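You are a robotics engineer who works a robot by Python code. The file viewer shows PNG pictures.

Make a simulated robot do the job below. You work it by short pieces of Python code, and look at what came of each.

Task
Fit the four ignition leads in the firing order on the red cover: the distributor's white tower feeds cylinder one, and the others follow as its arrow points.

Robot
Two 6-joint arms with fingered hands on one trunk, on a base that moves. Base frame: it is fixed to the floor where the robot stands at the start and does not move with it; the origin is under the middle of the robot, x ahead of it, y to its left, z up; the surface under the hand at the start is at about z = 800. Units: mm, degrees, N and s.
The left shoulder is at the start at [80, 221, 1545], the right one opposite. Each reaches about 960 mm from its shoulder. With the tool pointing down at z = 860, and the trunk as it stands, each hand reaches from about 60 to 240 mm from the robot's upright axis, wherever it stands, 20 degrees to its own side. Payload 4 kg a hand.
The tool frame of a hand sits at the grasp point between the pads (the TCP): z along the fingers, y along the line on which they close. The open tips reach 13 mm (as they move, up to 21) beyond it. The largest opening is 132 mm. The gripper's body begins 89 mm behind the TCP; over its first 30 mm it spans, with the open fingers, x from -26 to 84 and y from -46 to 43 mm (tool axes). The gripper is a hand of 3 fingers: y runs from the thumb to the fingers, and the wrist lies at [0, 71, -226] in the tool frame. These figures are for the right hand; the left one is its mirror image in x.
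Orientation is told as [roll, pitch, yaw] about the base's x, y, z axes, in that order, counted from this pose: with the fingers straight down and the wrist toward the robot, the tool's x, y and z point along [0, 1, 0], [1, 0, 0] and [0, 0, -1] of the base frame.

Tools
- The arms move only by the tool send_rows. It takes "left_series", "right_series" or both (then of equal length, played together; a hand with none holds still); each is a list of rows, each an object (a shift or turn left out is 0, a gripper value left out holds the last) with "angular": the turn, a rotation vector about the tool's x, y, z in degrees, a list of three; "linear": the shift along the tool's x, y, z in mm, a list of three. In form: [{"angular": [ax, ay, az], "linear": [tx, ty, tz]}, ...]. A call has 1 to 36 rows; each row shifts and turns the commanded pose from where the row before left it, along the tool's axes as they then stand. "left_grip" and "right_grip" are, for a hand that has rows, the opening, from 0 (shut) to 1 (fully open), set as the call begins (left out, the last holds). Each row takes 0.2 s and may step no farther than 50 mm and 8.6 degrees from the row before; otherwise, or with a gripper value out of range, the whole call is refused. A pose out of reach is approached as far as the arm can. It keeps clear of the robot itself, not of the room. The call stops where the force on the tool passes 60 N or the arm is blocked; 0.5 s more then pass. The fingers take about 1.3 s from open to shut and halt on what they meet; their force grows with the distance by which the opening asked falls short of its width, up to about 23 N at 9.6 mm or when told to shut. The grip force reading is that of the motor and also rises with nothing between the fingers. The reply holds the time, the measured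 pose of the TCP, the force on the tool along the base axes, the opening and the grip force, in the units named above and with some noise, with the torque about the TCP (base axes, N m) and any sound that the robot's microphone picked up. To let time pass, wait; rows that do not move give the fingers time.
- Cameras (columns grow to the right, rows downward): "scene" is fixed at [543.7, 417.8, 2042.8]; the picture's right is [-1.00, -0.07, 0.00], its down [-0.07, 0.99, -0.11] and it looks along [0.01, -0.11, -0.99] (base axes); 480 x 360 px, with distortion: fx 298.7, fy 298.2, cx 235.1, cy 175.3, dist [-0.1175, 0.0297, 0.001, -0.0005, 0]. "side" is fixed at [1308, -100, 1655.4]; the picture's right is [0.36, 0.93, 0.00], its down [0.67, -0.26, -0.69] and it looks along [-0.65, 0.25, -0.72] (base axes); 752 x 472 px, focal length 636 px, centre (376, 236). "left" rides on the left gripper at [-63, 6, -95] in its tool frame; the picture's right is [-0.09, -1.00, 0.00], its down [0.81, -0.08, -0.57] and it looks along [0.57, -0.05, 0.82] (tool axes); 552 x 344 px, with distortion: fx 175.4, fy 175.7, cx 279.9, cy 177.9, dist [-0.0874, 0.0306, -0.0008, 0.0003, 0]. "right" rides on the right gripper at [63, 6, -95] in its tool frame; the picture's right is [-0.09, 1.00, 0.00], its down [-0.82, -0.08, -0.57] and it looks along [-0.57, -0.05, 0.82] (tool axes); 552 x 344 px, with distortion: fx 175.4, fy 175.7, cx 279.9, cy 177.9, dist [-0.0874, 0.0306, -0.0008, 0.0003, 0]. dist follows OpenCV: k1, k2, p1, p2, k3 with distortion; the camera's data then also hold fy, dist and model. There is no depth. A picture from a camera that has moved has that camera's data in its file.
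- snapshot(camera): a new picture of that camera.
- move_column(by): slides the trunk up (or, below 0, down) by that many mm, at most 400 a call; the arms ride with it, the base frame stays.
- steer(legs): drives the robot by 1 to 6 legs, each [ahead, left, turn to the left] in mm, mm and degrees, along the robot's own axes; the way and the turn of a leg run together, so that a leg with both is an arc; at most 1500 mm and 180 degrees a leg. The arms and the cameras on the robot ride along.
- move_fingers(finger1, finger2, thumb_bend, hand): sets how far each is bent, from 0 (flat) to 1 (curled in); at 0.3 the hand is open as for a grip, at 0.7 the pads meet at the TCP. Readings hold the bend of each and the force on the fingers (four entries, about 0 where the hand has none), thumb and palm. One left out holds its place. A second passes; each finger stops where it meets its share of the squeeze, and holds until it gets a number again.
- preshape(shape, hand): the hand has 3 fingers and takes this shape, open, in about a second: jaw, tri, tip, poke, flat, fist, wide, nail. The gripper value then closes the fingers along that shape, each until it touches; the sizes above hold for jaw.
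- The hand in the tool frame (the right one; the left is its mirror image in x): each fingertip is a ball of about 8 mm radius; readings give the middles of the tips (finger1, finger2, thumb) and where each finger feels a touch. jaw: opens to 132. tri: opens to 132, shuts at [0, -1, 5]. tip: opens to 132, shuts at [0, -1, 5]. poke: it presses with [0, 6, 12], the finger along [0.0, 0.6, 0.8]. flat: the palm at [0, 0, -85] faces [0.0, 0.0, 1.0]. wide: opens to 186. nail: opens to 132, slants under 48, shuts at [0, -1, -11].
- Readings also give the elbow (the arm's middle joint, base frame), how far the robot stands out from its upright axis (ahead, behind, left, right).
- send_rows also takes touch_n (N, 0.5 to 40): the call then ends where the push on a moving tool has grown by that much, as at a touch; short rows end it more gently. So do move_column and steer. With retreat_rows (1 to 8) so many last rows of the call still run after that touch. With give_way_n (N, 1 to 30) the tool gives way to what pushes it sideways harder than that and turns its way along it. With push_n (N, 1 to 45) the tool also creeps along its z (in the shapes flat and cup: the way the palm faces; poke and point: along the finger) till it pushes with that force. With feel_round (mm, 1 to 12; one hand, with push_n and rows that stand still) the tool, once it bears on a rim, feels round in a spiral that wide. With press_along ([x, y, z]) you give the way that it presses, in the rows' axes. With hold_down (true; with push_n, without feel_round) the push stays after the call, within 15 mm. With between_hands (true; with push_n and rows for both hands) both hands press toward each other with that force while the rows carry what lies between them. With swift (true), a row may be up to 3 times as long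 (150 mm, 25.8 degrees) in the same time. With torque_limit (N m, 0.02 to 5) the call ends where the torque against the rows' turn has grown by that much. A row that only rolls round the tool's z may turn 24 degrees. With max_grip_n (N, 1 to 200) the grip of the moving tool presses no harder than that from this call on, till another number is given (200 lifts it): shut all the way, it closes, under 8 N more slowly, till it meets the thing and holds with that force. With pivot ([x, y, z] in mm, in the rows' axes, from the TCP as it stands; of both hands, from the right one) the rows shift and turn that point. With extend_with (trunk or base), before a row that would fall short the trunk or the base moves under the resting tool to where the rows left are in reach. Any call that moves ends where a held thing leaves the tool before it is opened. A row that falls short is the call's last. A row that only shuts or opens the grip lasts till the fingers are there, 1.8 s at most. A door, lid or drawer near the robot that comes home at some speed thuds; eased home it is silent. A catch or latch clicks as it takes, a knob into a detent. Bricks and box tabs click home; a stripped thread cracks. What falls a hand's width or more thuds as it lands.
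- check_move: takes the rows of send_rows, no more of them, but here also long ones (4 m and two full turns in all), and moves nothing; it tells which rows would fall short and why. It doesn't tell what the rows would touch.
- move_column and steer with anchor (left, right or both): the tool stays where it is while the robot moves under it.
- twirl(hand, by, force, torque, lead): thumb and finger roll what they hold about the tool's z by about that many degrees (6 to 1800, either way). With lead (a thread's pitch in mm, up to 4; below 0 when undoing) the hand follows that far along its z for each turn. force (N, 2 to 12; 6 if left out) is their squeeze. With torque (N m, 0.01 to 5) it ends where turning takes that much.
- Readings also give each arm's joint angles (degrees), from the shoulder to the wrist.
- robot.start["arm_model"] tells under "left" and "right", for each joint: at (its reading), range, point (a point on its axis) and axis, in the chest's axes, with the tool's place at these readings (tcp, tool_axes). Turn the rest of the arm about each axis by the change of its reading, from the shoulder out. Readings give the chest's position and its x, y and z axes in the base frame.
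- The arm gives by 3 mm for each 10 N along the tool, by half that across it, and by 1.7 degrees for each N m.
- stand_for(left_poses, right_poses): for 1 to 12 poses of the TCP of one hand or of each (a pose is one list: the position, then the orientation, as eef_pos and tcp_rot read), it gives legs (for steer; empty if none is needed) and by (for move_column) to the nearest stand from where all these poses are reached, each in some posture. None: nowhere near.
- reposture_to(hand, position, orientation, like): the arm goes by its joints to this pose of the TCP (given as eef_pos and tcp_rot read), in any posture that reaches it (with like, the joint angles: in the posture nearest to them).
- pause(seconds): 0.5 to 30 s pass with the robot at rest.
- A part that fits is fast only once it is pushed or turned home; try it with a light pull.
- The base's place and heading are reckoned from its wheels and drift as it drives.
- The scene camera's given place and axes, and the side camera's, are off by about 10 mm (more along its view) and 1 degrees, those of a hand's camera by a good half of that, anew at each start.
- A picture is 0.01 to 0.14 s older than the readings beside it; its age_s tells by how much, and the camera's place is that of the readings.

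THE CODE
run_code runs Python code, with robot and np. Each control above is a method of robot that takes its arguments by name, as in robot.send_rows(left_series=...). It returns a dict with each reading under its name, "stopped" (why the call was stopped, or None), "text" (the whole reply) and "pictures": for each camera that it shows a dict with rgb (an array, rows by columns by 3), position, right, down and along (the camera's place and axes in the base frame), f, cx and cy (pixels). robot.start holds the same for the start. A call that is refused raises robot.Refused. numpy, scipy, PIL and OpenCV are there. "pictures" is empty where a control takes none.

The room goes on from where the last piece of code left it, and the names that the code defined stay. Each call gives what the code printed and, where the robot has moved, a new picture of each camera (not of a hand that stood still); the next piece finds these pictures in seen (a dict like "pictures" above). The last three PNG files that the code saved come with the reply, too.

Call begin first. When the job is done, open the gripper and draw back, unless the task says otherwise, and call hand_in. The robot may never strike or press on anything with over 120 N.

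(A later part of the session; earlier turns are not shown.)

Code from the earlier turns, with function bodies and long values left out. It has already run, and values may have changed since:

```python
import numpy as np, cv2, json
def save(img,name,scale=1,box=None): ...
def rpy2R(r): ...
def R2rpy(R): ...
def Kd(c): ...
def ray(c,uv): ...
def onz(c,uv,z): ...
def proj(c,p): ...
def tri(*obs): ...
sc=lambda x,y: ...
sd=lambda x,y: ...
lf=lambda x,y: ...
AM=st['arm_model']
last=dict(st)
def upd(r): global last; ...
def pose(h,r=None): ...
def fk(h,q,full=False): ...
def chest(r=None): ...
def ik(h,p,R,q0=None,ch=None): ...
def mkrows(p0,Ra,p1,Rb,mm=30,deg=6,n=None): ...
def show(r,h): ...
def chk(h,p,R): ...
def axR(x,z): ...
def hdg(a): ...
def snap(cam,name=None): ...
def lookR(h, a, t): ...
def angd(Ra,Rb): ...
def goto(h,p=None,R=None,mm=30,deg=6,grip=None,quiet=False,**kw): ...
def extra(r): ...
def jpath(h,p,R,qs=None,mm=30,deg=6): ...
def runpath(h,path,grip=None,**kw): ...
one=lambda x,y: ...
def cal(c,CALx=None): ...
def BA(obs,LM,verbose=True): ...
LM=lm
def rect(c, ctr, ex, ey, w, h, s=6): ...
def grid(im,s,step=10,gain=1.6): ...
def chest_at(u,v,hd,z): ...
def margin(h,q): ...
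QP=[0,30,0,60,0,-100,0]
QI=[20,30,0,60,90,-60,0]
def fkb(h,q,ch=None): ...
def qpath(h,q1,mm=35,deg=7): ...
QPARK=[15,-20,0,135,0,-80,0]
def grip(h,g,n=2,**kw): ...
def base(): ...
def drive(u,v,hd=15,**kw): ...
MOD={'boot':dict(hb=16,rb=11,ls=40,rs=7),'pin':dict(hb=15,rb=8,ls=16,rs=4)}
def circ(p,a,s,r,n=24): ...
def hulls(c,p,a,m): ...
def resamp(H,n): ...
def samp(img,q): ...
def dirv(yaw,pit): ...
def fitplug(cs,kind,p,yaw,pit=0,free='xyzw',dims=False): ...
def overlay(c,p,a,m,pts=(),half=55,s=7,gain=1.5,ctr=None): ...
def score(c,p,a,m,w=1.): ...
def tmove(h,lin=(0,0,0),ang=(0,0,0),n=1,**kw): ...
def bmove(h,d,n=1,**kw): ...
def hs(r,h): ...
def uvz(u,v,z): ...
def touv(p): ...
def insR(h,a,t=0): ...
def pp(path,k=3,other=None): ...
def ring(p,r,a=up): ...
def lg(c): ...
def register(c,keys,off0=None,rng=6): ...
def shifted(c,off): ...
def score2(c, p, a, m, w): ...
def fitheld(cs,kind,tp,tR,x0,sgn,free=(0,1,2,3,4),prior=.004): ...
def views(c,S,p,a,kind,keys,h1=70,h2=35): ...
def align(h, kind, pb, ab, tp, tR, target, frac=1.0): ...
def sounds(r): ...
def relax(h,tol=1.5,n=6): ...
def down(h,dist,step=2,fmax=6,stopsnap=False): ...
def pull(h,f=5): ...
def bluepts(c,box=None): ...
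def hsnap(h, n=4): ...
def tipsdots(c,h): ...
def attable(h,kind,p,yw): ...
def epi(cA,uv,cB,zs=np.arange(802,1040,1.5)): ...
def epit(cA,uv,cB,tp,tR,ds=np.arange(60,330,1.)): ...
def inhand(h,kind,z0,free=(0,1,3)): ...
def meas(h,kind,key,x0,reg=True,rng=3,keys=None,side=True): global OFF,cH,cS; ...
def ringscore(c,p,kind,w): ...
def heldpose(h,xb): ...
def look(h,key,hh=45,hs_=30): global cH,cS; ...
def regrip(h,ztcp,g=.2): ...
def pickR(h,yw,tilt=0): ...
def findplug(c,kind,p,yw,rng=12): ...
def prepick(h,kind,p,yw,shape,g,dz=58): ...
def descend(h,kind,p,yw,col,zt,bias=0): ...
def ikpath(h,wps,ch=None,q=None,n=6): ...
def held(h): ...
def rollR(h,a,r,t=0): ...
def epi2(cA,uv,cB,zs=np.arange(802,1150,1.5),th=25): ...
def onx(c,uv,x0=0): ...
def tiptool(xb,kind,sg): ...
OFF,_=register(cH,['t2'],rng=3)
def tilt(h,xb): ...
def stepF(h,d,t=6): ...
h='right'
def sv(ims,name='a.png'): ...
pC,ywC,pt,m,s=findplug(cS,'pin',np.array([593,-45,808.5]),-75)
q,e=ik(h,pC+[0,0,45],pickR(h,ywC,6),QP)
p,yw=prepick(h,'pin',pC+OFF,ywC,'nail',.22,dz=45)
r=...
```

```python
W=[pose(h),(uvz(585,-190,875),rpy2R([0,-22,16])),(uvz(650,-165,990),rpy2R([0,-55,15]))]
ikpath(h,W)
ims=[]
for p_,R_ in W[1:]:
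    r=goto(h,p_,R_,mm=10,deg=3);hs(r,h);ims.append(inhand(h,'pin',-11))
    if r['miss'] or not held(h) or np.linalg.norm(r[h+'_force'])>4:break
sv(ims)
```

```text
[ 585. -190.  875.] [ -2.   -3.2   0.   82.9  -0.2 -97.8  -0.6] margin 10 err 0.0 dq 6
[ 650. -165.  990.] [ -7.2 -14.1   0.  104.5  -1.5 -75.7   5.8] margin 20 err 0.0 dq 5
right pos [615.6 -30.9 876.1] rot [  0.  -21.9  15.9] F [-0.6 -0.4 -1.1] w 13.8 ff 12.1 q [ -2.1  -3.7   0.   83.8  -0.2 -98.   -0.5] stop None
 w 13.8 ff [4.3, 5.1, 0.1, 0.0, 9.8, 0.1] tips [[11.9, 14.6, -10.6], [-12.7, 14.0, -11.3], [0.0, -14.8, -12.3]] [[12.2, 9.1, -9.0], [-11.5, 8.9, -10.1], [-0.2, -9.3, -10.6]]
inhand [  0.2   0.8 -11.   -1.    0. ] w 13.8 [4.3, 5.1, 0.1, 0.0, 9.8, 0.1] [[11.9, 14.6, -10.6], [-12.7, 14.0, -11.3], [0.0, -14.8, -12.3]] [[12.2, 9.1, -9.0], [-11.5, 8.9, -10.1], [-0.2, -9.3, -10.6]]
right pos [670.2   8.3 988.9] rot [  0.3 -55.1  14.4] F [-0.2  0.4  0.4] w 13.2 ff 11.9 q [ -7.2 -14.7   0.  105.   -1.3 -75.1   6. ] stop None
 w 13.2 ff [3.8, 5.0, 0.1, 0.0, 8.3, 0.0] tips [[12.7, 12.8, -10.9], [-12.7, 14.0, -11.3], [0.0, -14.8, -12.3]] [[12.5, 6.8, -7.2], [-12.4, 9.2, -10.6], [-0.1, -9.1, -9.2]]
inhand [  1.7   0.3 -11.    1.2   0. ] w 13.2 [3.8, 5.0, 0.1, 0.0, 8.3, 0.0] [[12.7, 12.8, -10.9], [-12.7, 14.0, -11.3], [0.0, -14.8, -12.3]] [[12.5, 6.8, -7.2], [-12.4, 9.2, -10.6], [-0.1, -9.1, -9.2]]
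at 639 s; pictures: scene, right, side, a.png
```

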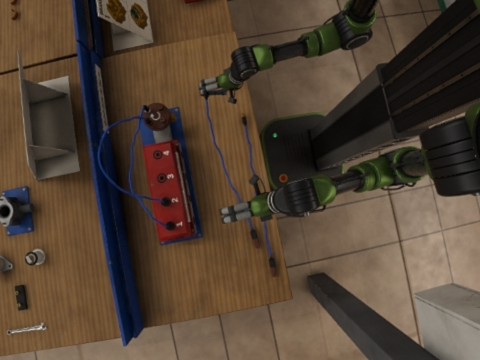

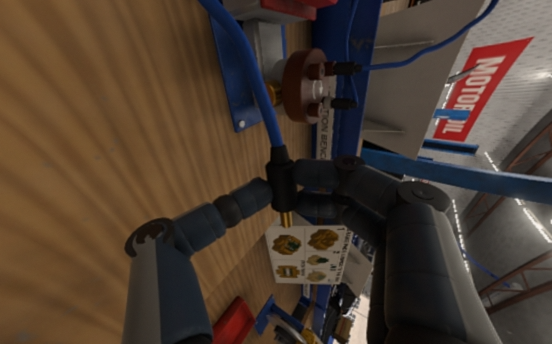

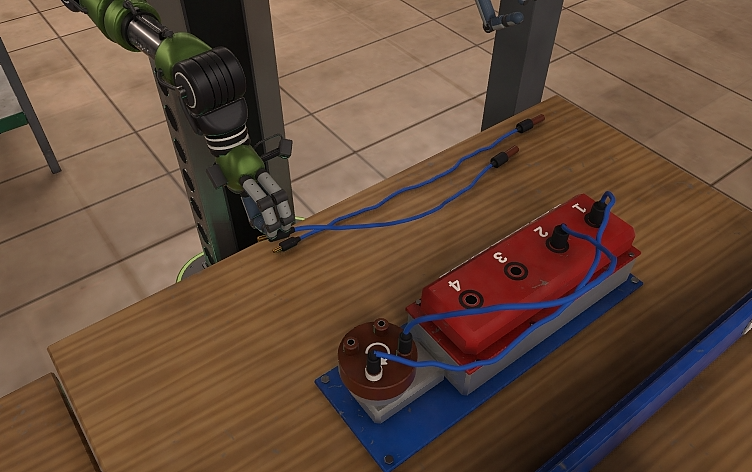

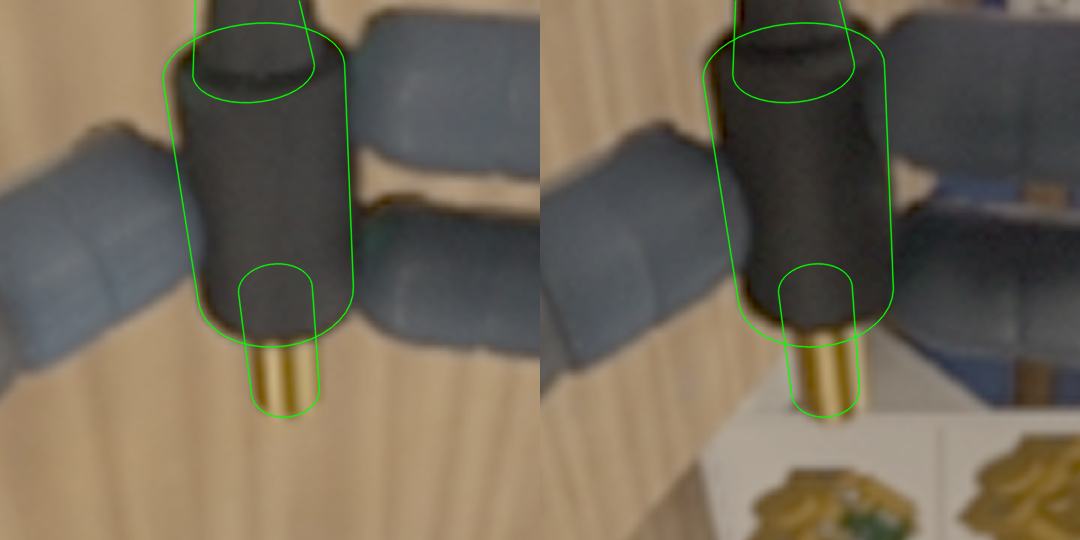

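```python
cH=hsnap(h,2);cS=cal(snap('side'));tp,tR=cH['tcp']
pb,ab,xb=fitheld([cH],'pin',tp,tR,[0,.5,-9,0,-8],-1,prior=.001)
print(xb,last['right_touch'],last['right_fingertips'],last['right_finger forces'])
sv([overlay(cH,pb,ab,MOD['pin'],half=70,s=6,gain=1.9),overlay(shifted(cS,OFF),pb,ab,MOD['pin'],half=42,s=10,gain=1.9)])
```

```text
[ -0.9  -0.5  -5.2   0.3 -20. ] [[12.5, 6.8, -7.2], [-12.4, 9.2, -10.6], [-0.1, -9.1, -9.2]] [[12.7, 12.8, -10.9], [-12.7, 14.0, -11.3], [0.0, -14.8, -12.3]] [3.8, 5.0, 0.1, 0.0, 8.3, 0.0]
at 643 s; pictures: a.png
```

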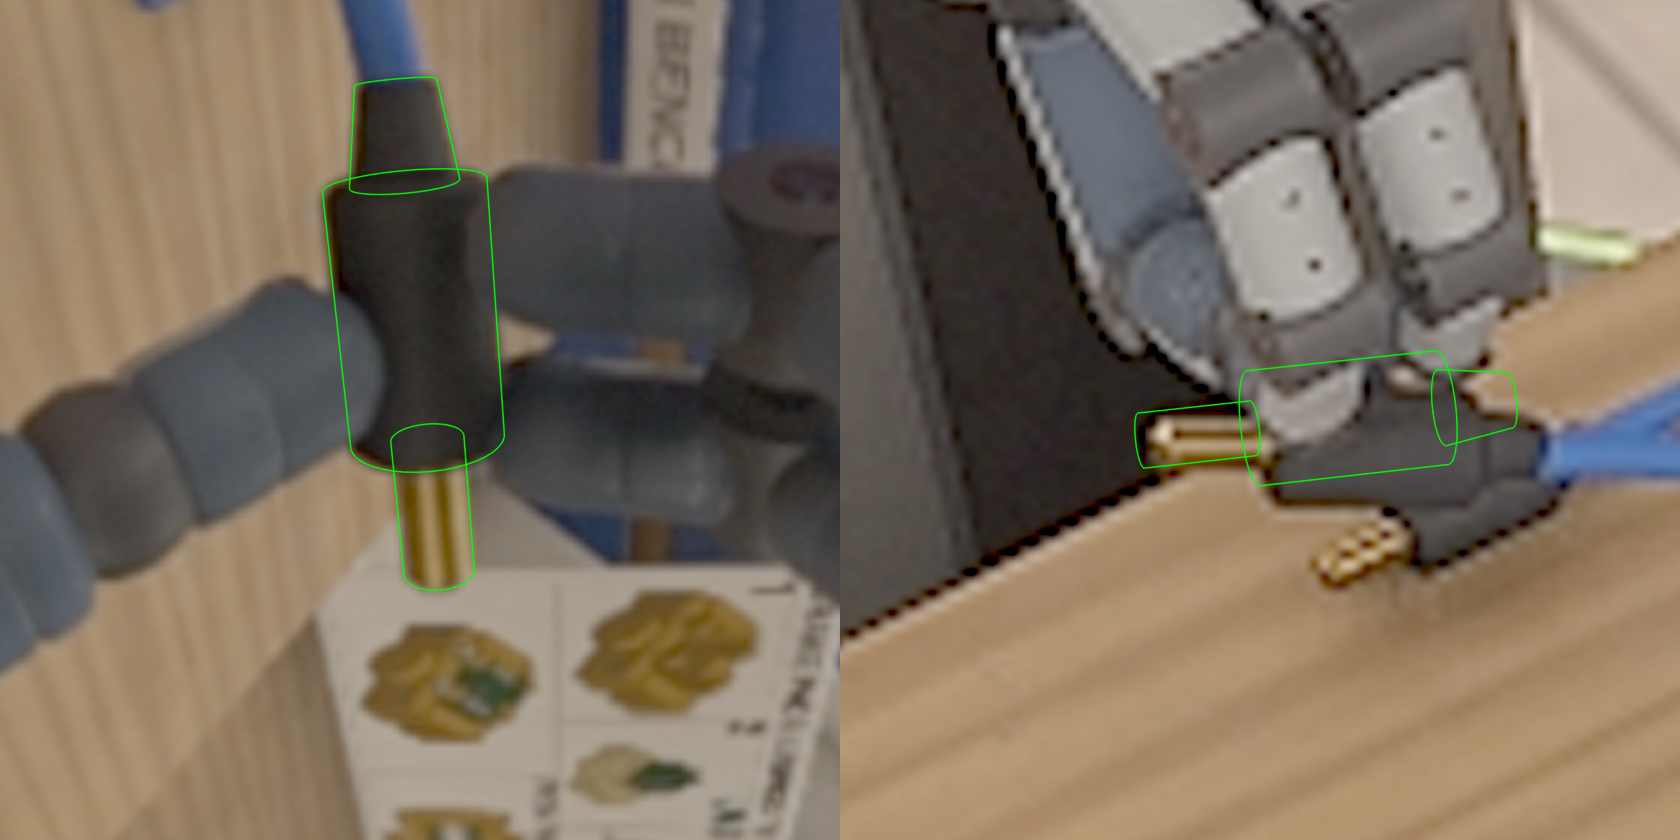

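```python
p0,R0=pose(h)
r=runpath(h,[(p0,R0)]+[(p0+(uvz(615,-180,862)-p0)*s,rpy2R([0,-55+10*s,15])) for s in np.linspace(0,1,6)[1:]]+[(uvz(615-10*s,-180,862-42*s),rpy2R([0,-45+37*s,15])) for s in np.linspace(0,1,7)[1:]]);hs(r,h);print(sounds(r))
r=goto(h,uvz(603,-180,800),[0,0,15],mm=4,deg=2,touch_n=2.5);hs(r,h)
```

```text
Traceback (most recent call last):
  File "code112", line 3, in <module>
    r=runpath(h,[(p0,R0)]+[(p0+(uvz(615,-180,862)-p0)*s,rpy2R([0,-55+10*s,15])) for s in np.linspace(0,1,6)[1:]]+[(uvz(615-10*s,-180,862-42*s),rpy2R([0,-45+37*s,15])) for s in np.linspace(0,1,7)[1:]]);hs(r,h);print(sounds(r))
  File "code8", line 22, in runpath
    r=upd(robot.send_rows(**a,**kw))
          ~~~~~~~~~~~~~~~^^^^^^^^^^
Refused: row 1 steps farther than a row can; nothing moved
at 644 s; pictures: scene, right, side
```

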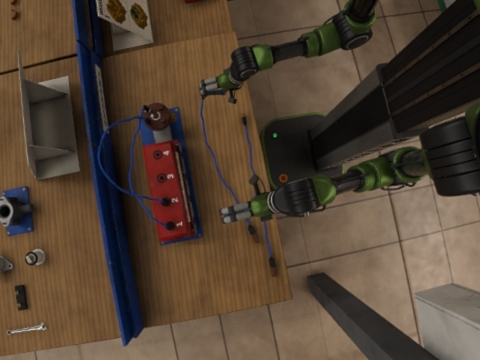

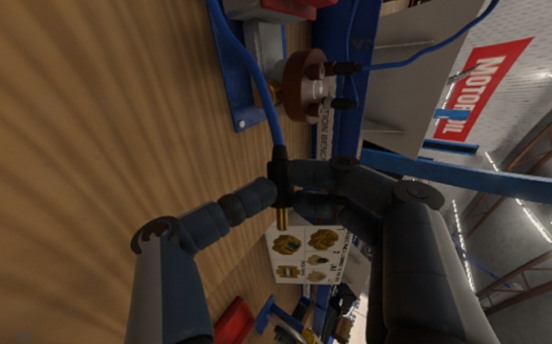

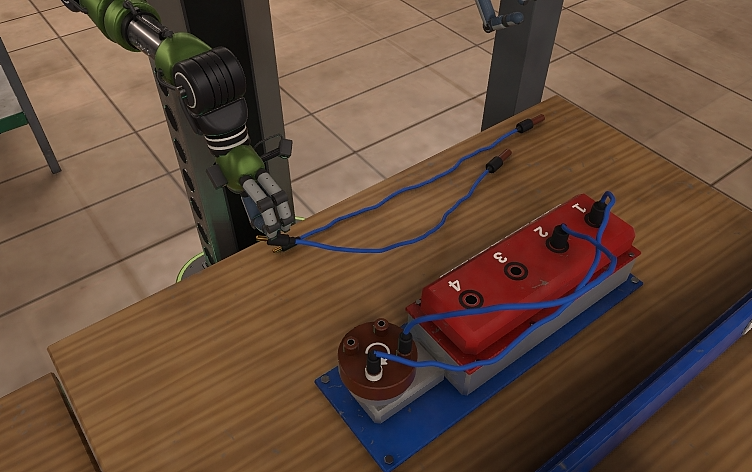

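```python
R0=np.array([[0,1,0],[1,0,0],[0,0,-1.]]).T
pa,Ra=pose(h)
assert angd(Ra,rpy2R([0,-55,15]))<4
r=runpath(h,[(pa,Ra)]+[(pa+(uvz(615,-180,862)-pa)*s,rpy2R([0,-55+10*s,15])) for s in (.15,.42,.72,1)]+[(uvz(615-10*s,-180,862-42*s),rpy2R([0,-45+37*s,15])) for s in np.linspace(0,1,7)[1:]]);hs(r,h);print(sounds(r))
```

```text
right pos [630.1 -17.2 819.4] rot [ 0.  -8.2 15.1] F [ 0.1 -0.3  0.3] w 4.2 ff 11.8 q [ -3.3  13.3   0.   52.5   0.9 -97.6   1.6] stop None
 w 4.2 ff [0.0, 8.5, 0.1, 0.1, 8.5, 0.1] tips [[12.2, 5.7, -14.2], [-12.2, 13.5, -10.1], [0.5, -10.7, -11.7]] [None, [-8.1, 8.7, -3.5], [-4.2, -8.9, -2.2]]
[]
at 646 s; pictures: scene, right, side
```

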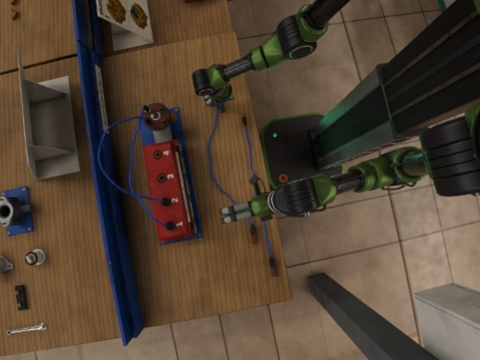

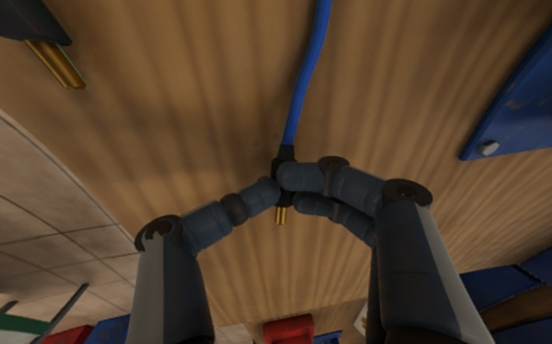

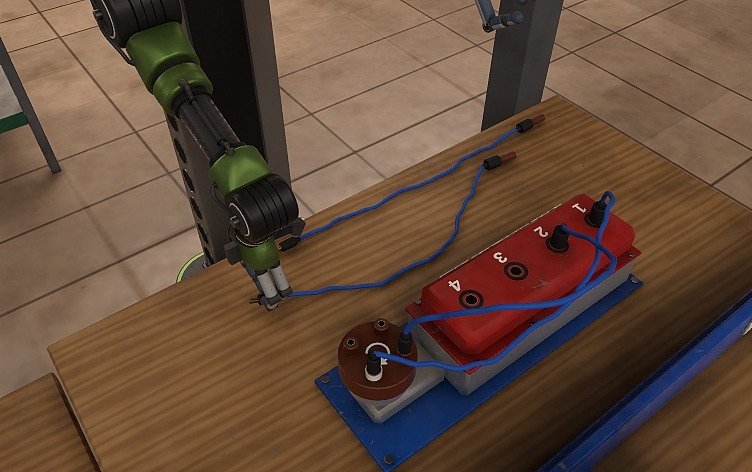

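```python
r=goto(h,uvz(604,-180,808),[0,0,15],mm=4,deg=3,touch_n=2);hs(r,h)
r=grip(h,.26,4,max_grip_n=200);print(sounds(r))
r=bmove(h,[0,0,16],n=2)
c=hsnap(h);p,yw,pt,m,s=findplug(c,'pin',uvz(604,-180,808.5),-78);print(p,touv(p),yw,s)
sv([overlay(c,p,dirv(yw,0),m,pts=tipsdots(c,h),half=70,s=6,gain=1.9)])
```

```text
right pos [631.2 -16.9 811.1] rot [-0.2 -2.1 15. ] F [ 0.3 -0.2  0.2] w 3.9 ff 11.7 q [ -3.3  21.9   0.   36.3   0.9 -96.1   1.6] stop stopped in row 3 (right hand): the force on the tool changed by as much as was asked; the commanded pose now lies on the row's line, as far along as the tool got
 w 3.9 ff [1.5, 9.0, 0.1, 0.0, 8.9, 0.1] tips [[11.4, 4.1, -14.2], [-12.2, 13.5, -10.1], [0.5, -10.7, -11.7]] [[7.6, 4.6, -6.3], [-7.1, 8.2, -2.5], [-4.9, -8.9, -1.5]]
['left_mean force: [-0.19, 0.08, 0.36]', 'right_mean force: [-0.08, -0.16, 0.34]']
[634.6 -23.7 808.5] [ 606.8 -187.1  808.5] -97.85089118180397 0.4881013511231548
at 652 s; pictures: scene, right, side, a.png
```

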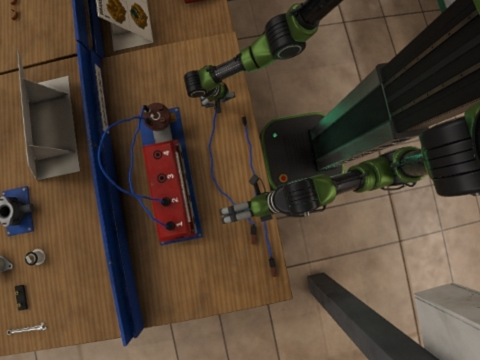

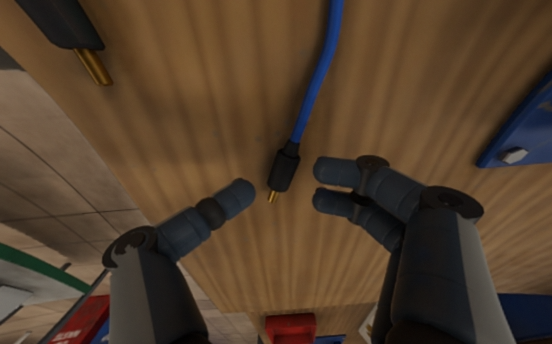

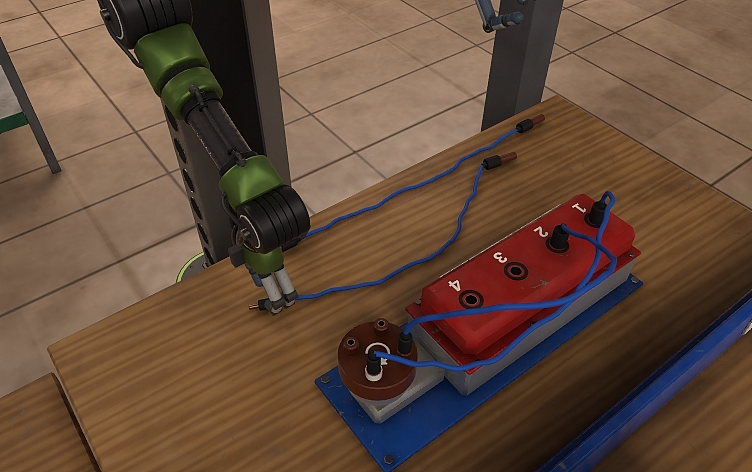

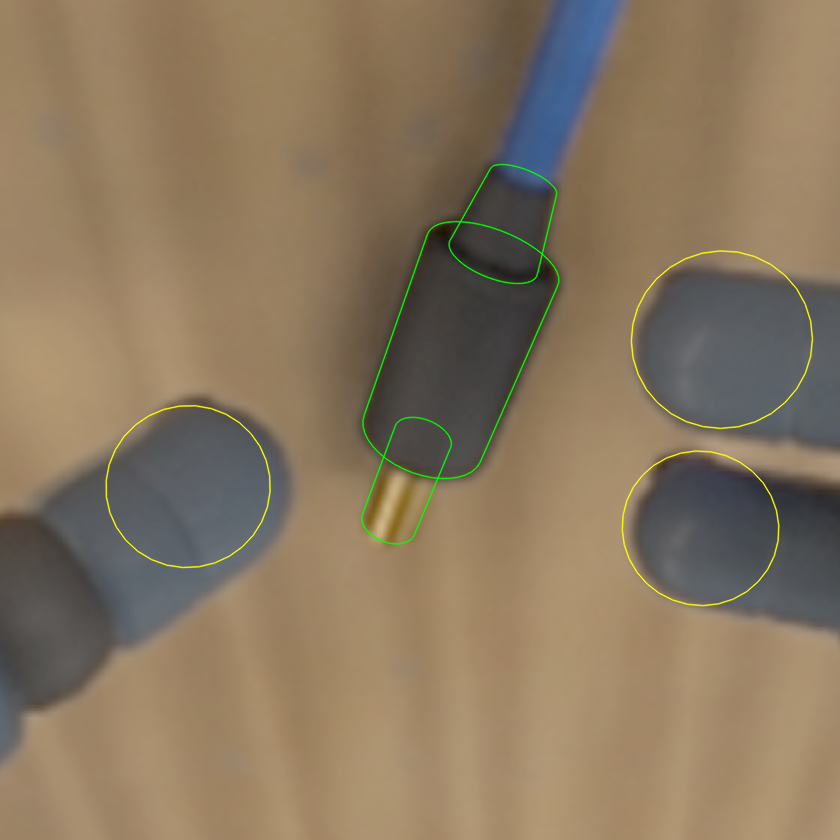

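```python
pC,ywC=p.copy(),yw
cS=cal(snap('side'))
pbC=onz(cS,(492,162),811);print('boot C',touv(pbC))
print(touv(onz(cS,(450,240),803)),touv(onz(cS,(400,270),803)),touv(onz(cS,(340,288),803)))
WC=[(np.array([p[0],p[1],798.]),pickR(h,yw)),(uvz(610,-195,835),rollR(h,-2,0,62)),(uvz(622,-205,880),rollR(h,8,0,30)),(uvz(650,-205,935),rollR(h,18,20,12)),(uvz(690,-200,1000),rollR(h,28,58,8)),(uvz(725,-195,1050),rollR(h,36,90,6))]
ikpath(h,WC)
ch=chest_at(148,28,13.5,1450)
q,e=ik(h,LM['t3']+[0,0,15],insR(h,48,0),QI,ch);print(q,e,margin(h,q))
q,e=ik(h,WC[-1][0],WC[-1][1],QI,ch);print(q,e,margin(h,q))
```

```text
boot C [564.6 370.1 811. ]
[673.5 160.7 803. ] [675.6  42.9 803. ] [646.2 -63.8 803. ]
[ 610. -195.  835.] [ -3.6  -0.1   0.   71.7   3.9 -83.1  18.1] margin 23 err 0.0 dq 15
[ 622. -205.  880.] [ -3.7 -15.    0.   83.6  -4.1 -49.   11.2] margin 36 err 0.0 dq 7
[ 650. -205.  935.] [  9.8 -16.4   0.   83.4  37.6 -37.  -27.9] margin 49 err 0.0 dq 8
[ 690. -200. 1000.] [ 21.   -8.7   0.   80.8  68.1 -67.4 -29.8] margin 48 err 0.0 dq 7
[ 725. -195. 1050.] [ 22.9   0.1   0.   72.6  86.8 -84.5 -13. ] margin 30 err 0.0 dq 4
[ 17.3  20.6   0.   48.6  89.3 -91.6 -20.6] 8.663809762642659e-12 23.379268596537514
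[ 23.5  -5.3   0.  101.5  84.9 -86.8  10.5] 3.7707705665123633e-13 28.23793775638545
at 652 s; pictures: none, as the robot has not moved
```

```python
r=grip(h,.22,2)
p4,yw4=descend(h,'pin',pC,ywC,0,798)
```

```text
right pos [634.7 -23.6 820.3] rot [-0.1  0.  -7.7] F [-0.4  0.  -0.3] w 29.6 ff 0.0 q [  1.   21.3   0.   38.8  12.8 -98.1  17.6] stop None
[633.9 -24.3 808.5] -95.66645837526588 0.521877212446037
right pos [632.6 -23.8 807.9] rot [ 0.3 -0.3 -5.6] F [0.  0.4 0.5] w 29.6 ff 0.1 q [  0.8  23.6   0.   32.3  11.8 -94.1  14.9] stop None
right pos [633.6 -23.2 798.8] rot [ 0.3 -0.3 -5.6] F [ 1.3 -0.9  2. ] w 29.6 ff 0.1 q [  0.9  27.5   0.   23.4  11.7 -89.1  13.8] stop stopped in row 9 (right hand): the force on the tool changed by as much as was asked; the commanded pose now lies on the row's line, as far along as the tool got
 w 29.6 ff [0.0, 0.0, 0.0, 0.0, 1.4, 0.0] tips [[11.9, 22.9, -10.6], [-12.0, 22.9, -11.2], [-0.6, -24.0, -11.8]] [None, None, [-2.0, -22.9, -1.8]]
plug [634.3 -24.1 808.5] -95.25973766203184 in tool [-0.2  0.4 -9.9] [-100.     0.6   -0.5] tcp [634.  -23.8 798.6]
at 659 s; pictures: scene, right, side, a.png
```

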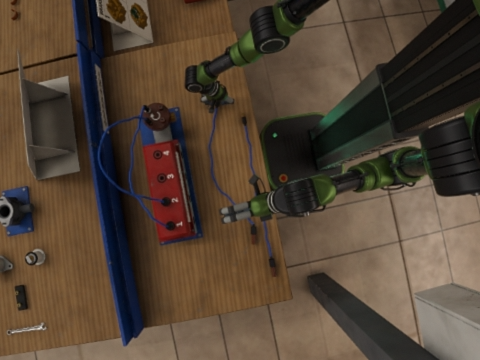

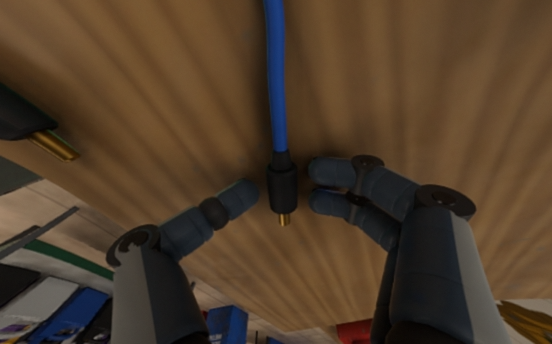

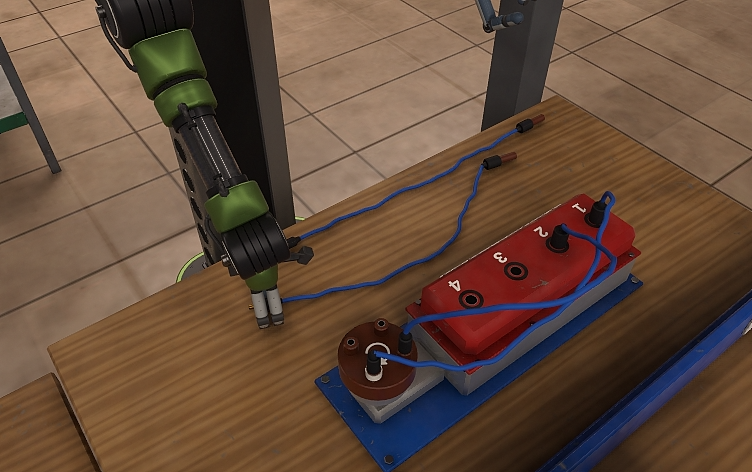

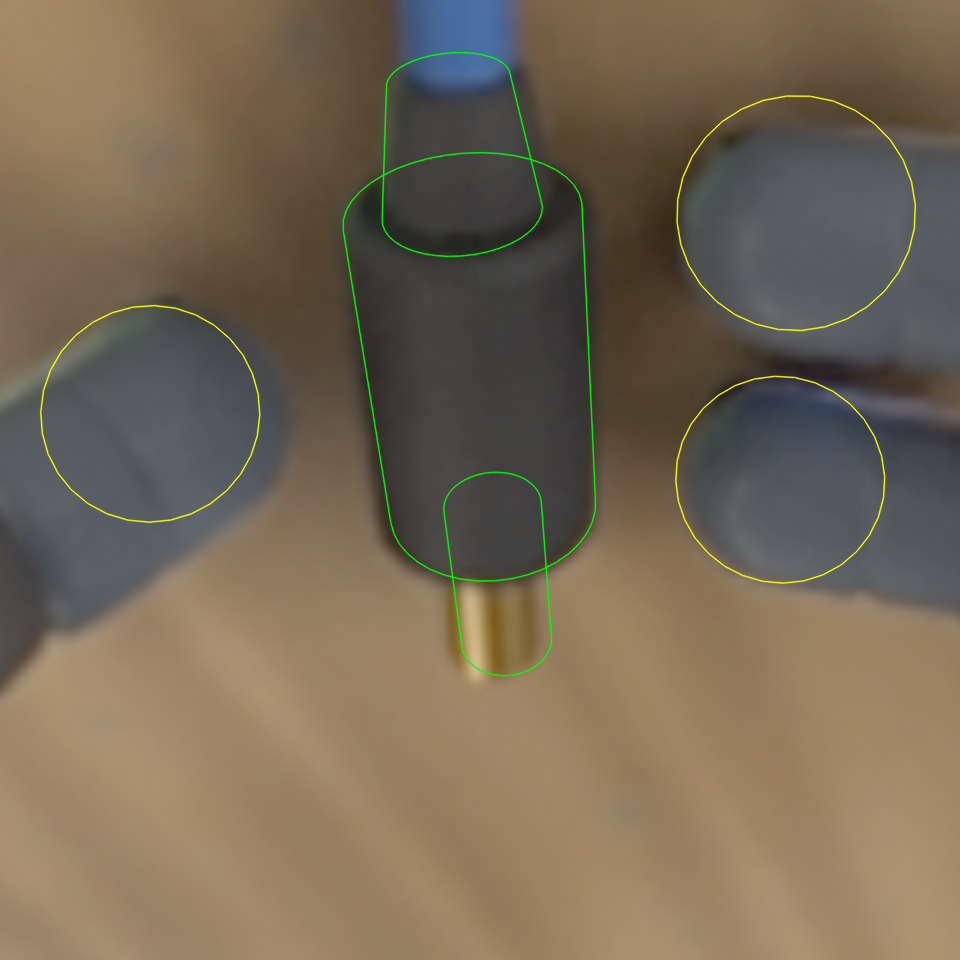

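```python
def pinok(r,h):
    t=r.get(h+'_touch')
    if not t or any(x is None for x in t):return False
    return held(h) and abs(t[0][2]-t[1][2])<4 and t[2][2]<-7.5 and max(t[0][2],t[1][2])<-6.5
r=tmove(h,[0,0,0],[2.5,0,0],n=2)
r=grip(h,0,6,max_grip_n=5,push_n=4);hs(r,h)
r=grip(h,0,3,max_grip_n=200,push_n=4);show(r,h);hs(r,h)
done=0
if pinok(r,h):
    for p_,R_ in WC[1:]:
        r=goto(h,p_,R_,mm=22,deg=7);hs(r,h)
        if r['miss'] or not pinok(r,h):break
        done+=1
print('done',done)
```

```text
w 13.9 ff [2.7, 2.2, 0.1, 0.0, 4.5, 0.0] tips [[11.8, 15.1, -10.8], [-12.2, 15.0, -11.8], [0.9, -14.6, -12.3]] [[11.6, 9.6, -9.5], [-10.5, 9.4, -9.1], [-0.4, -8.4, -8.7]]
right pos [631.7 -24.2 799.7] rot [ 0.   1.3 -6.1] F [1.7 0.2 2.8] w 13.5 ff 23.1 q [  1.2  32.4   0.   13.6  12.  -85.7  13. ] stop None
 w 13.5 ff [9.7, 9.2, 0.1, 0.0, 17.8, 0.0] tips [[11.4, 14.0, -11.2], [-11.8, 13.6, -11.7], [-0.1, -13.4, -13.6]] [[12.4, 8.6, -9.4], [-11.2, 8.3, -10.2], [-0.3, -8.1, -10.8]]
right pos [638.8 -30.1 833.7] rot [ -0.2 -27.7  -1.9] F [-0.1 -0.1  0.5] w 13.4 ff 22.6 q [ -3.4  -0.7   0.   72.4   3.8 -83.3  17.9] stop None
 w 13.4 ff [8.5, 8.8, 0.1, 0.0, 17.4, 0.0] tips [[11.4, 14.0, -11.2], [-11.8, 13.6, -11.7], [-0.1, -13.4, -13.6]] [[12.1, 9.2, -8.3], [-12.1, 8.0, -10.2], [0.3, -8.5, -10.9]]
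right pos [654.1 -37.  880.3] rot [  0.4 -60.6   8.1] F [ 0.3  0.3 -0.8] w 11.9 ff 23.0 q [ -3.  -15.6   0.   84.1  -3.5 -48.1   9.9] stop None
 w 11.9 ff [8.3, 8.4, 0.0, 0.1, 17.0, 0.0] tips [[12.0, 13.3, -11.0], [-11.8, 13.2, -12.3], [0.4, -13.5, -12.2]] [[10.9, 8.4, -9.5], [-11.5, 8.0, -10.5], [0.3, -8.7, -10.7]]
right pos [683.2 -31.  935.4] rot [ 57.6 -66.9 -42.1] F [ 0.4  0.  -1.1] w 11.6 ff 23.2 q [ 10.3 -16.8   0.   84.1  37.4 -37.4 -27.8] stop None
 w 11.6 ff [8.9, 8.8, 0.0, 0.0, 16.3, 0.0] tips [[12.0, 11.7, -11.0], [-11.8, 13.2, -12.3], [0.4, -13.5, -12.2]] [[11.8, 7.4, -8.6], [-12.2, 8.2, -9.2], [-0.7, -8.2, -10.9]]
right pos [ 717.   -15.1 1000.8] rot [ 80.4 -31.6 -56.9] F [-1. -1.  0.] w 10.8 ff 22.7 q [ 21.7  -9.3   0.   81.6  68.  -68.2 -30.1] stop None
 w 10.8 ff [7.0, 9.9, 0.0, 0.0, 15.8, 0.0] tips [[12.4, 10.2, -12.8], [-11.8, 13.2, -12.3], [0.4, -13.5, -12.2]] [[7.0, 6.4, -5.9], [-11.0, 8.1, -8.2], [0.0, -8.8, -8.7]]
done 3
at 673 s; pictures: scene, right, side
```

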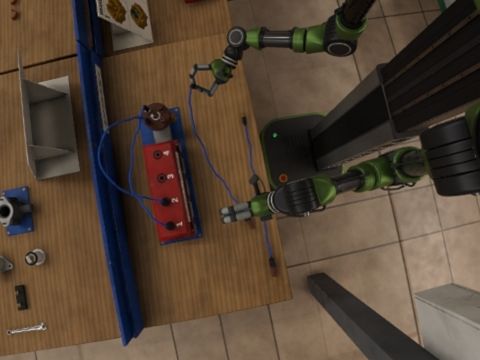

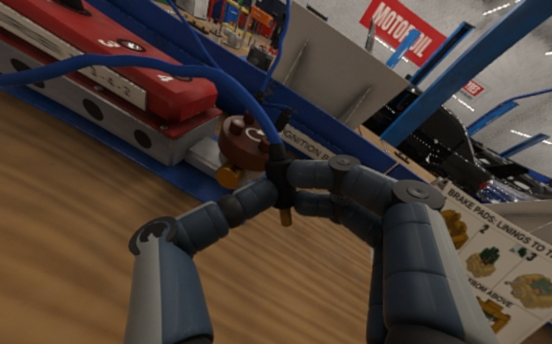

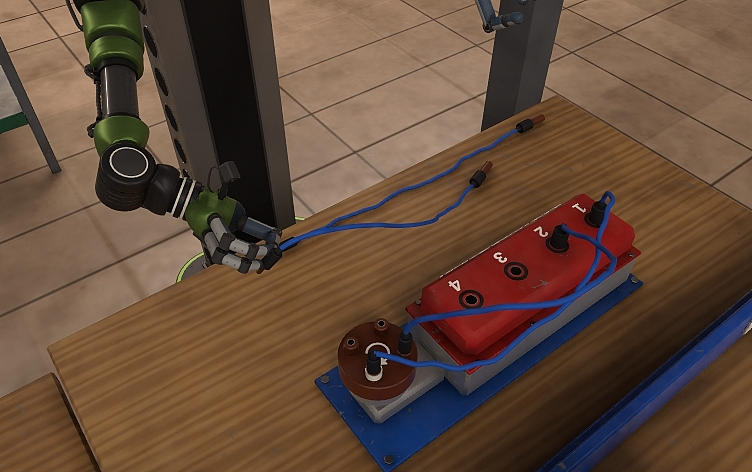

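```python
pa,Ra=pose(h);rows=[]
seq=[(pa,Ra),(uvz(650,-200,900),rollR(h,18,20,14)),(uvz(622,-195,858),rollR(h,8,0,42)),(uvz(610,-190,818),rollR(h,2,0,80))]
for (a,A),(b,B) in zip(seq[:-1],seq[1:]):rows+=mkrows(a,A,b,B,45,8.3)
print(len(rows))
r=upd(robot.send_rows(right_series=rows));show(r,h);hs(r,h);print(sounds(r))
```

```text
14
right pos [638.2 -25.4 815.7] rot [  0.5 -10.    1.8] F [ 0.1 -0.5 -0.5] w 3.2 ff 23.3 q [ -1.   13.    0.   52.3   6.5 -94.5  11.1] stop None
 w 3.2 ff [0.0, 15.2, 0.0, 0.0, 16.1, 0.1] tips [[12.3, 1.4, -16.4], [-12.3, 13.5, -11.0], [0.6, -10.7, -12.6]] [None, [-7.8, 7.9, -3.9], [-4.2, -6.9, -3.6]]
[]
at 677 s; pictures: scene, right, side
```

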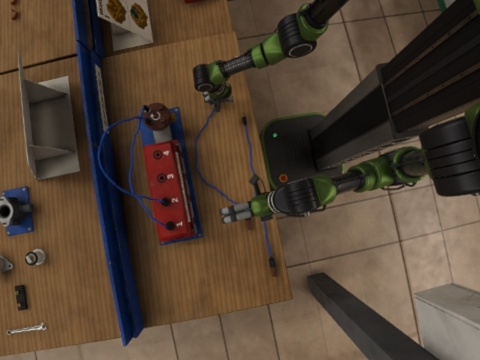

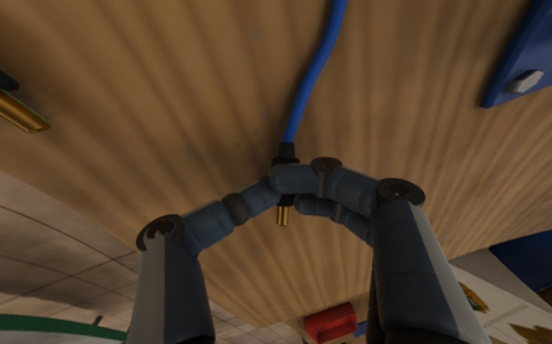

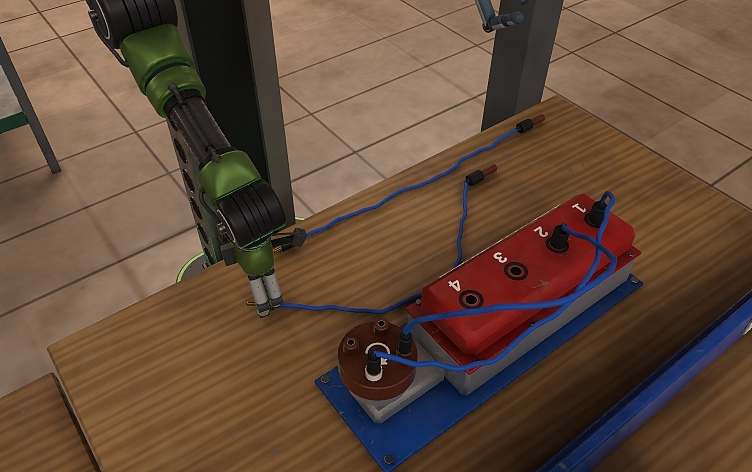

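```python
r=bmove(h,[0,0,-6],n=2,touch_n=2);show(r,h)
r=grip(h,.3,4,max_grip_n=200);print(sounds(r))
r=goto(h,uvz(608,-192,832),rollR(h,0,0,86),mm=8)
c=hsnap(h)
res=[findplug(c,'pin',uvz(608,-195,808.5),y_,rng=9) for y_ in (-95,-115)]
p,yw,pt,m,s=max(res,key=lambda x:x[4]);print(p,touv(p),yw,s)
sv([overlay(c,p,dirv(yw,0),m,pts=tipsdots(c,h),half=70,s=6,gain=1.9)])
```

```text
right pos [638.4 -24.3 812.8] rot [  0.5 -10.1   1.8] F [0.7 0.  0.8] w 2.7 ff 22.9 q [ -1.   13.6   0.   50.5   6.5 -93.4  11. ] stop stopped in row 2 (right hand): the force on the tool changed by as much as was asked; the commanded pose now lies on the row's line, as far along as the tool got
['left_mean force: [0.16, -0.07, -0.17]', 'right_mean force: [-0.03, -0.03, 0.12]']
right pos [638.2 -29.  831.9] rot [-0.1 -4.1  0. ] F [ 0.2  0.8 -0.2] w 38.7 ff 0.0 q [   0.1   16.1    0.    49.9    7.8 -100.9   12.3] stop None
[643.8 -30.9 808.5] [ 613.9 -196.5  808.5] -113.07146050136973 0.5185977335655921
at 686 s; pictures: scene, right, side, a.png
```

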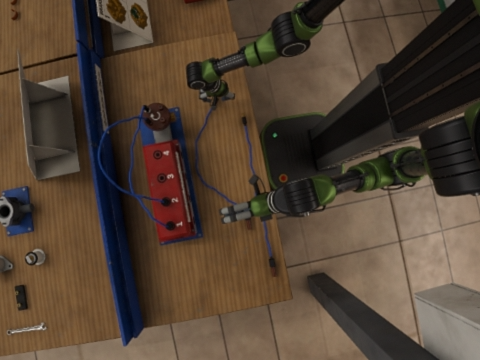

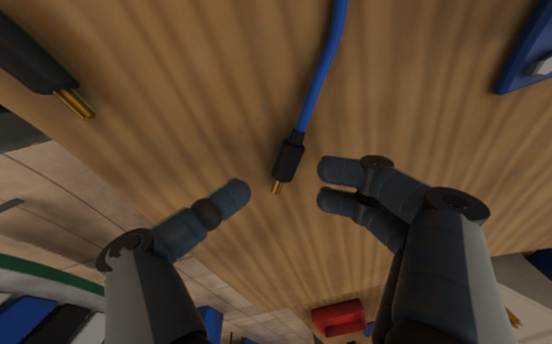

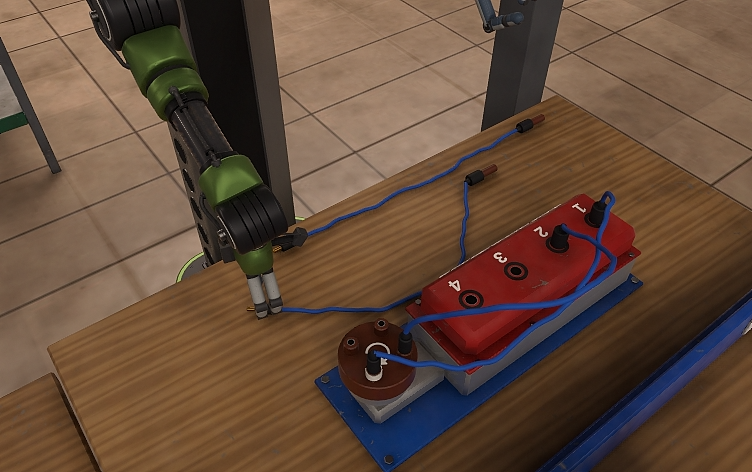

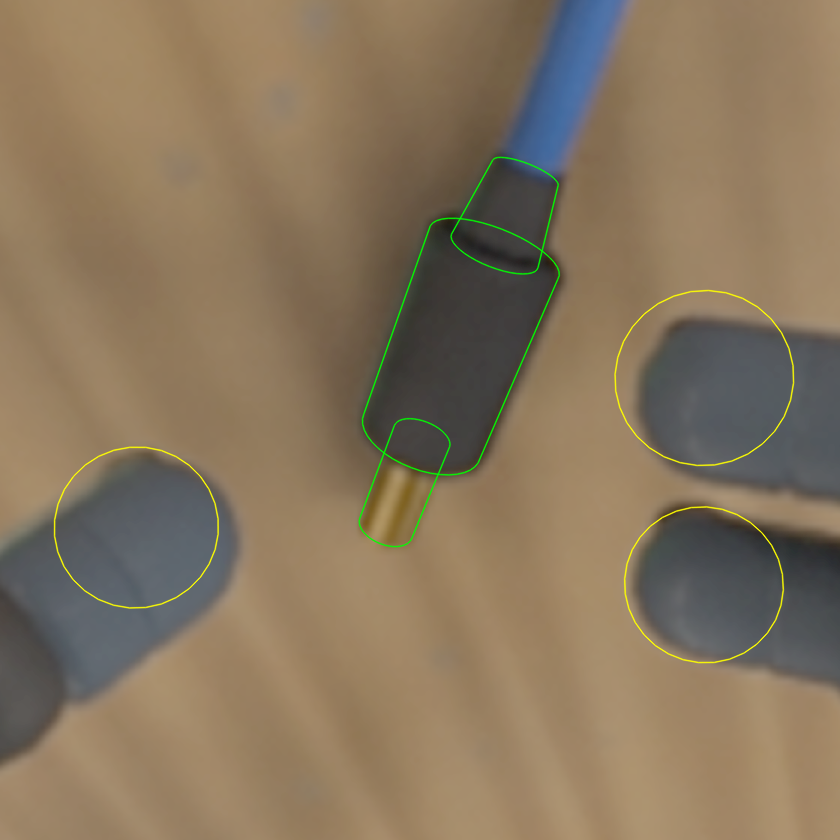

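```python
pC,ywC=p.copy(),yw
r=goto(h,uvz(600,-200,900),rollR(h,5,0,65),mm=20)
path=qpath(h,QPARK);r=runpath(h,path)
cS=cal(snap('side'))
p0_=onz(cS,(475,178),811)
res=[findplug(cS,'boot',p0_,y_,rng=6) for y_ in (90,110)]
pb_,ywb,pt,m,s=max(res,key=lambda x:x[4]);print(pb_,touv(pb_),ywb,s)
p1_=onz(cS,(525,126),811)
res=[findplug(cS,'boot',p1_,y_,rng=6) for y_ in (95,110)]
pbD,ywbD,pt,m,s=max(res,key=lambda x:x[4]);print(pbD,touv(pbD),ywbD,s)
sv([overlay(cS,pb_,dirv(ywb,0),m,half=35,s=12),overlay(cS,pbD,dirv(ywbD,0),m,half=35,s=12)])
q,e=ik('left',pb_+[0,0,3],pickR('left',ywb),QP);print(q,e,margin('left',q))
q,e=ik('left',pb_+[0,0,50],pickR('left',ywb,6),QP);print(q,e,margin('left',q))
print(AM['left']['range'])
```

```text
right pos [630.5 -37.2 901.1] rot [  0.  -24.7   5.1] F [-0.3  0.5 -1.1] w 38.7 ff 0.0 q [ -1.4  -4.1   0.   88.1   2.6 -99.    9.9] stop None
right pos [ 690.1 -144.1 1202.1] rot [ -0.5 -75.5  -1.2] F [ 0.  -0.3 -0.7] w 38.7 ff 0.0 q [ 15.7 -21.6   0.  135.7   0.2 -78.6  -0.6] stop None
[479.5 446.6 811. ] [578.7 307.3 811. ] 103.65119961220492 0.8485473275242135
[366.9 629.  811. ] [517.2 512.6 811. ] 104.2366975007763 0.9083151361773542
[   9.5   16.2    0.    45.2   -6.  -101.1   -8.3] 1.176944745916359e-12 13.935041011624492
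[  10.     6.3    0.    68.7   -5.7 -108.7  -10. ] 1.7460437417506168e-13 6.309954615766927
[[-107.0, 107.0], [-66.0, 124.0], [0.0, 0.0], [2.0, 147.0], [-164.0, 164.0], [-115.0, 115.0], [-172.0, 172.0]]
at 690 s; pictures: scene, right, side, a.png
```

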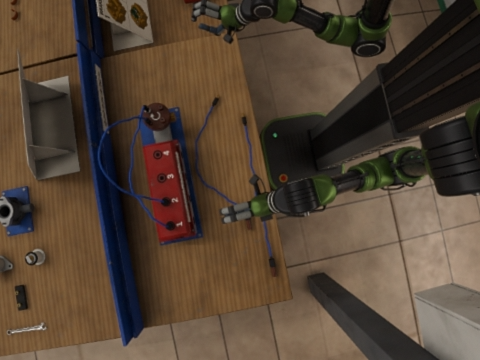

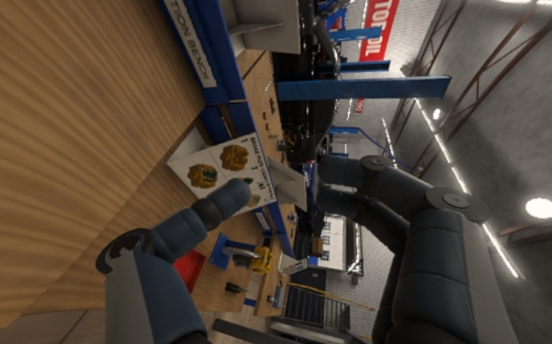

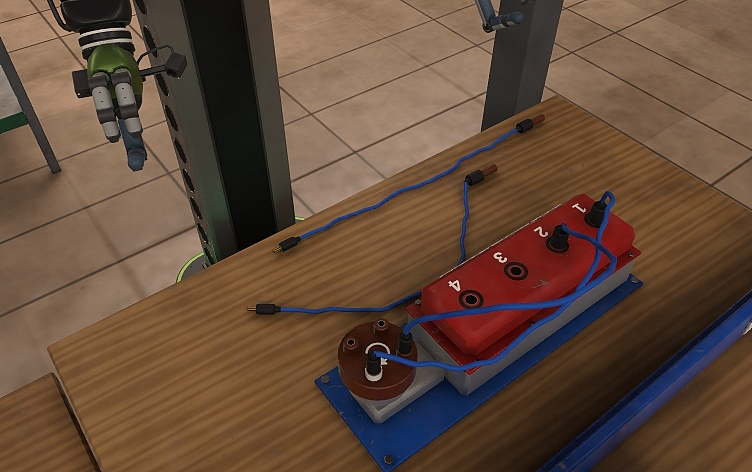

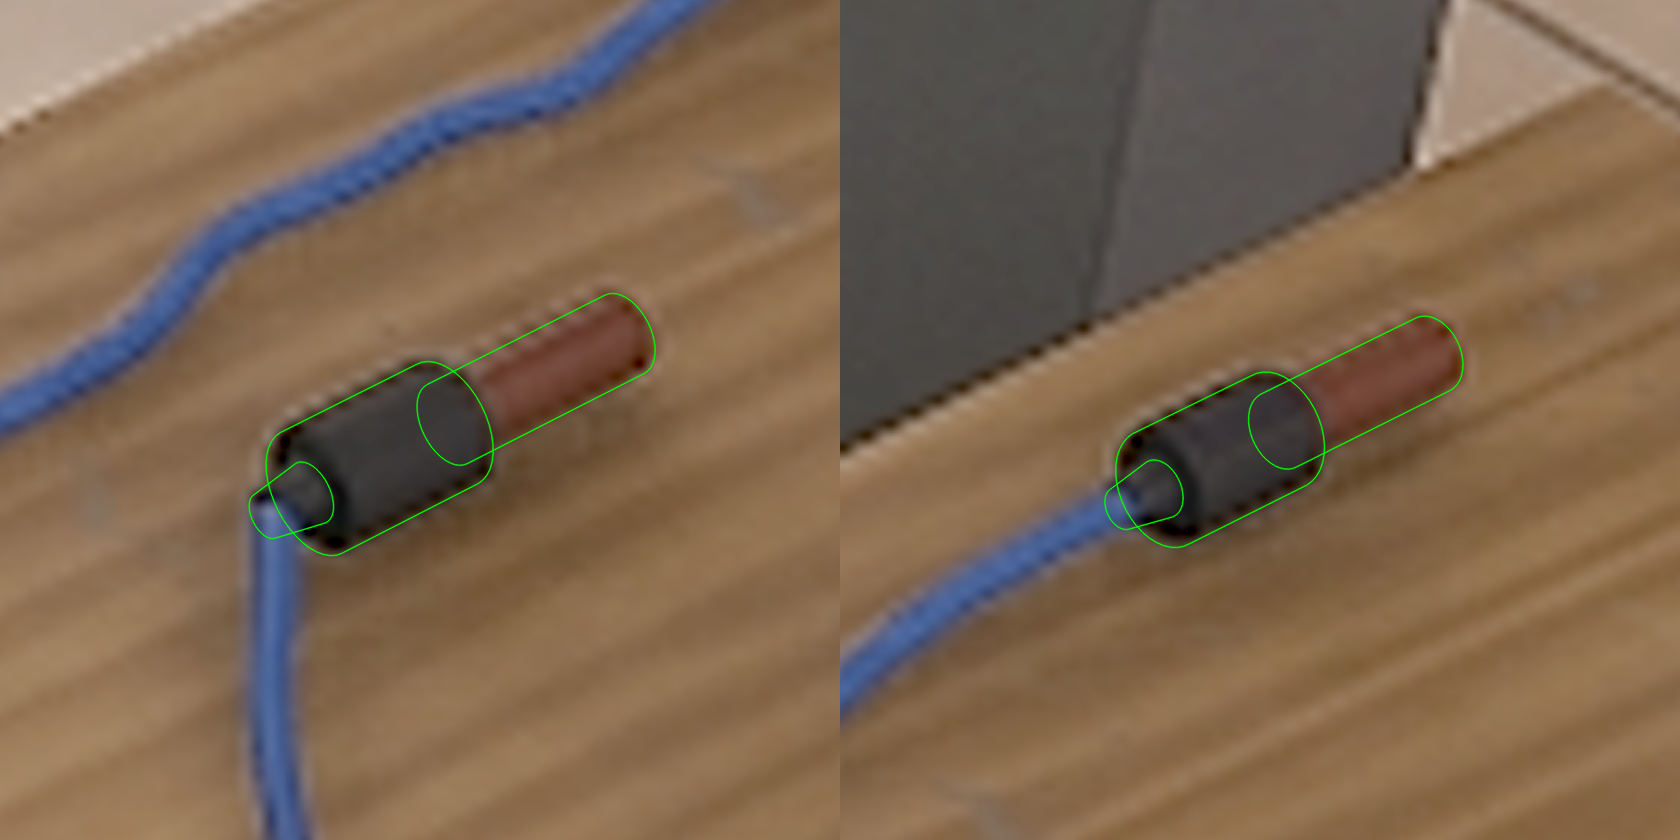

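```python
h='left'
p,yw=prepick(h,'boot',pb_+OFF,ywb,'jaw',.33,dz=50)
```

```text
[ 0.  -6.  13.7] [   9.8    5.6    0.    69.5   -5.6 -108.8   -9.7] 1.4243585332828176e-11
  uvz [ 663.5  275.  1205.7] x [-31.6  94.9  -0.5] z [ 91.8  30.5 -25.4] 
  uvz [ 671.5  281.  1136.4] x [-31.2  95.    1.9] z [ 86.3  29.1 -41.2] 
  uvz [ 670.9  287.4 1065.8] x [-30.   95.3   3.7] z [ 77.4  26.6 -57.4] 
  uvz [659.7 293.8 995.5] x [-28.3  95.8   4.7] z [ 64.1  22.5 -73.4] 
  uvz [633.5 299.9 927. ] x [-26.   96.5   4.1] z [ 44.6  15.8 -88.1] 
  uvz [588.9 304.2 870.9] x [-23.9  97.1   1.2] z [ 17.9   5.6 -98.2] 
  uvz [574.7 304.9 860.4] x [-23.6  97.2   0. ] z [ 10.2   2.5 -99.4] 
left pos [476.1 443.1 862. ] rot [-0.1 -5.9 13.5] F [-0.6 -0.7  0.4] w 42.8 ff 0.1 q [   9.5    4.5    0.    71.3   -5.5 -109.3   -9.7] stop None
found [480.9 449.1 811. ] [580.7 309.3 811. ] 103.83550449795482 0.597580677264586
at 694 s; pictures: scene, left, side, a.png
```

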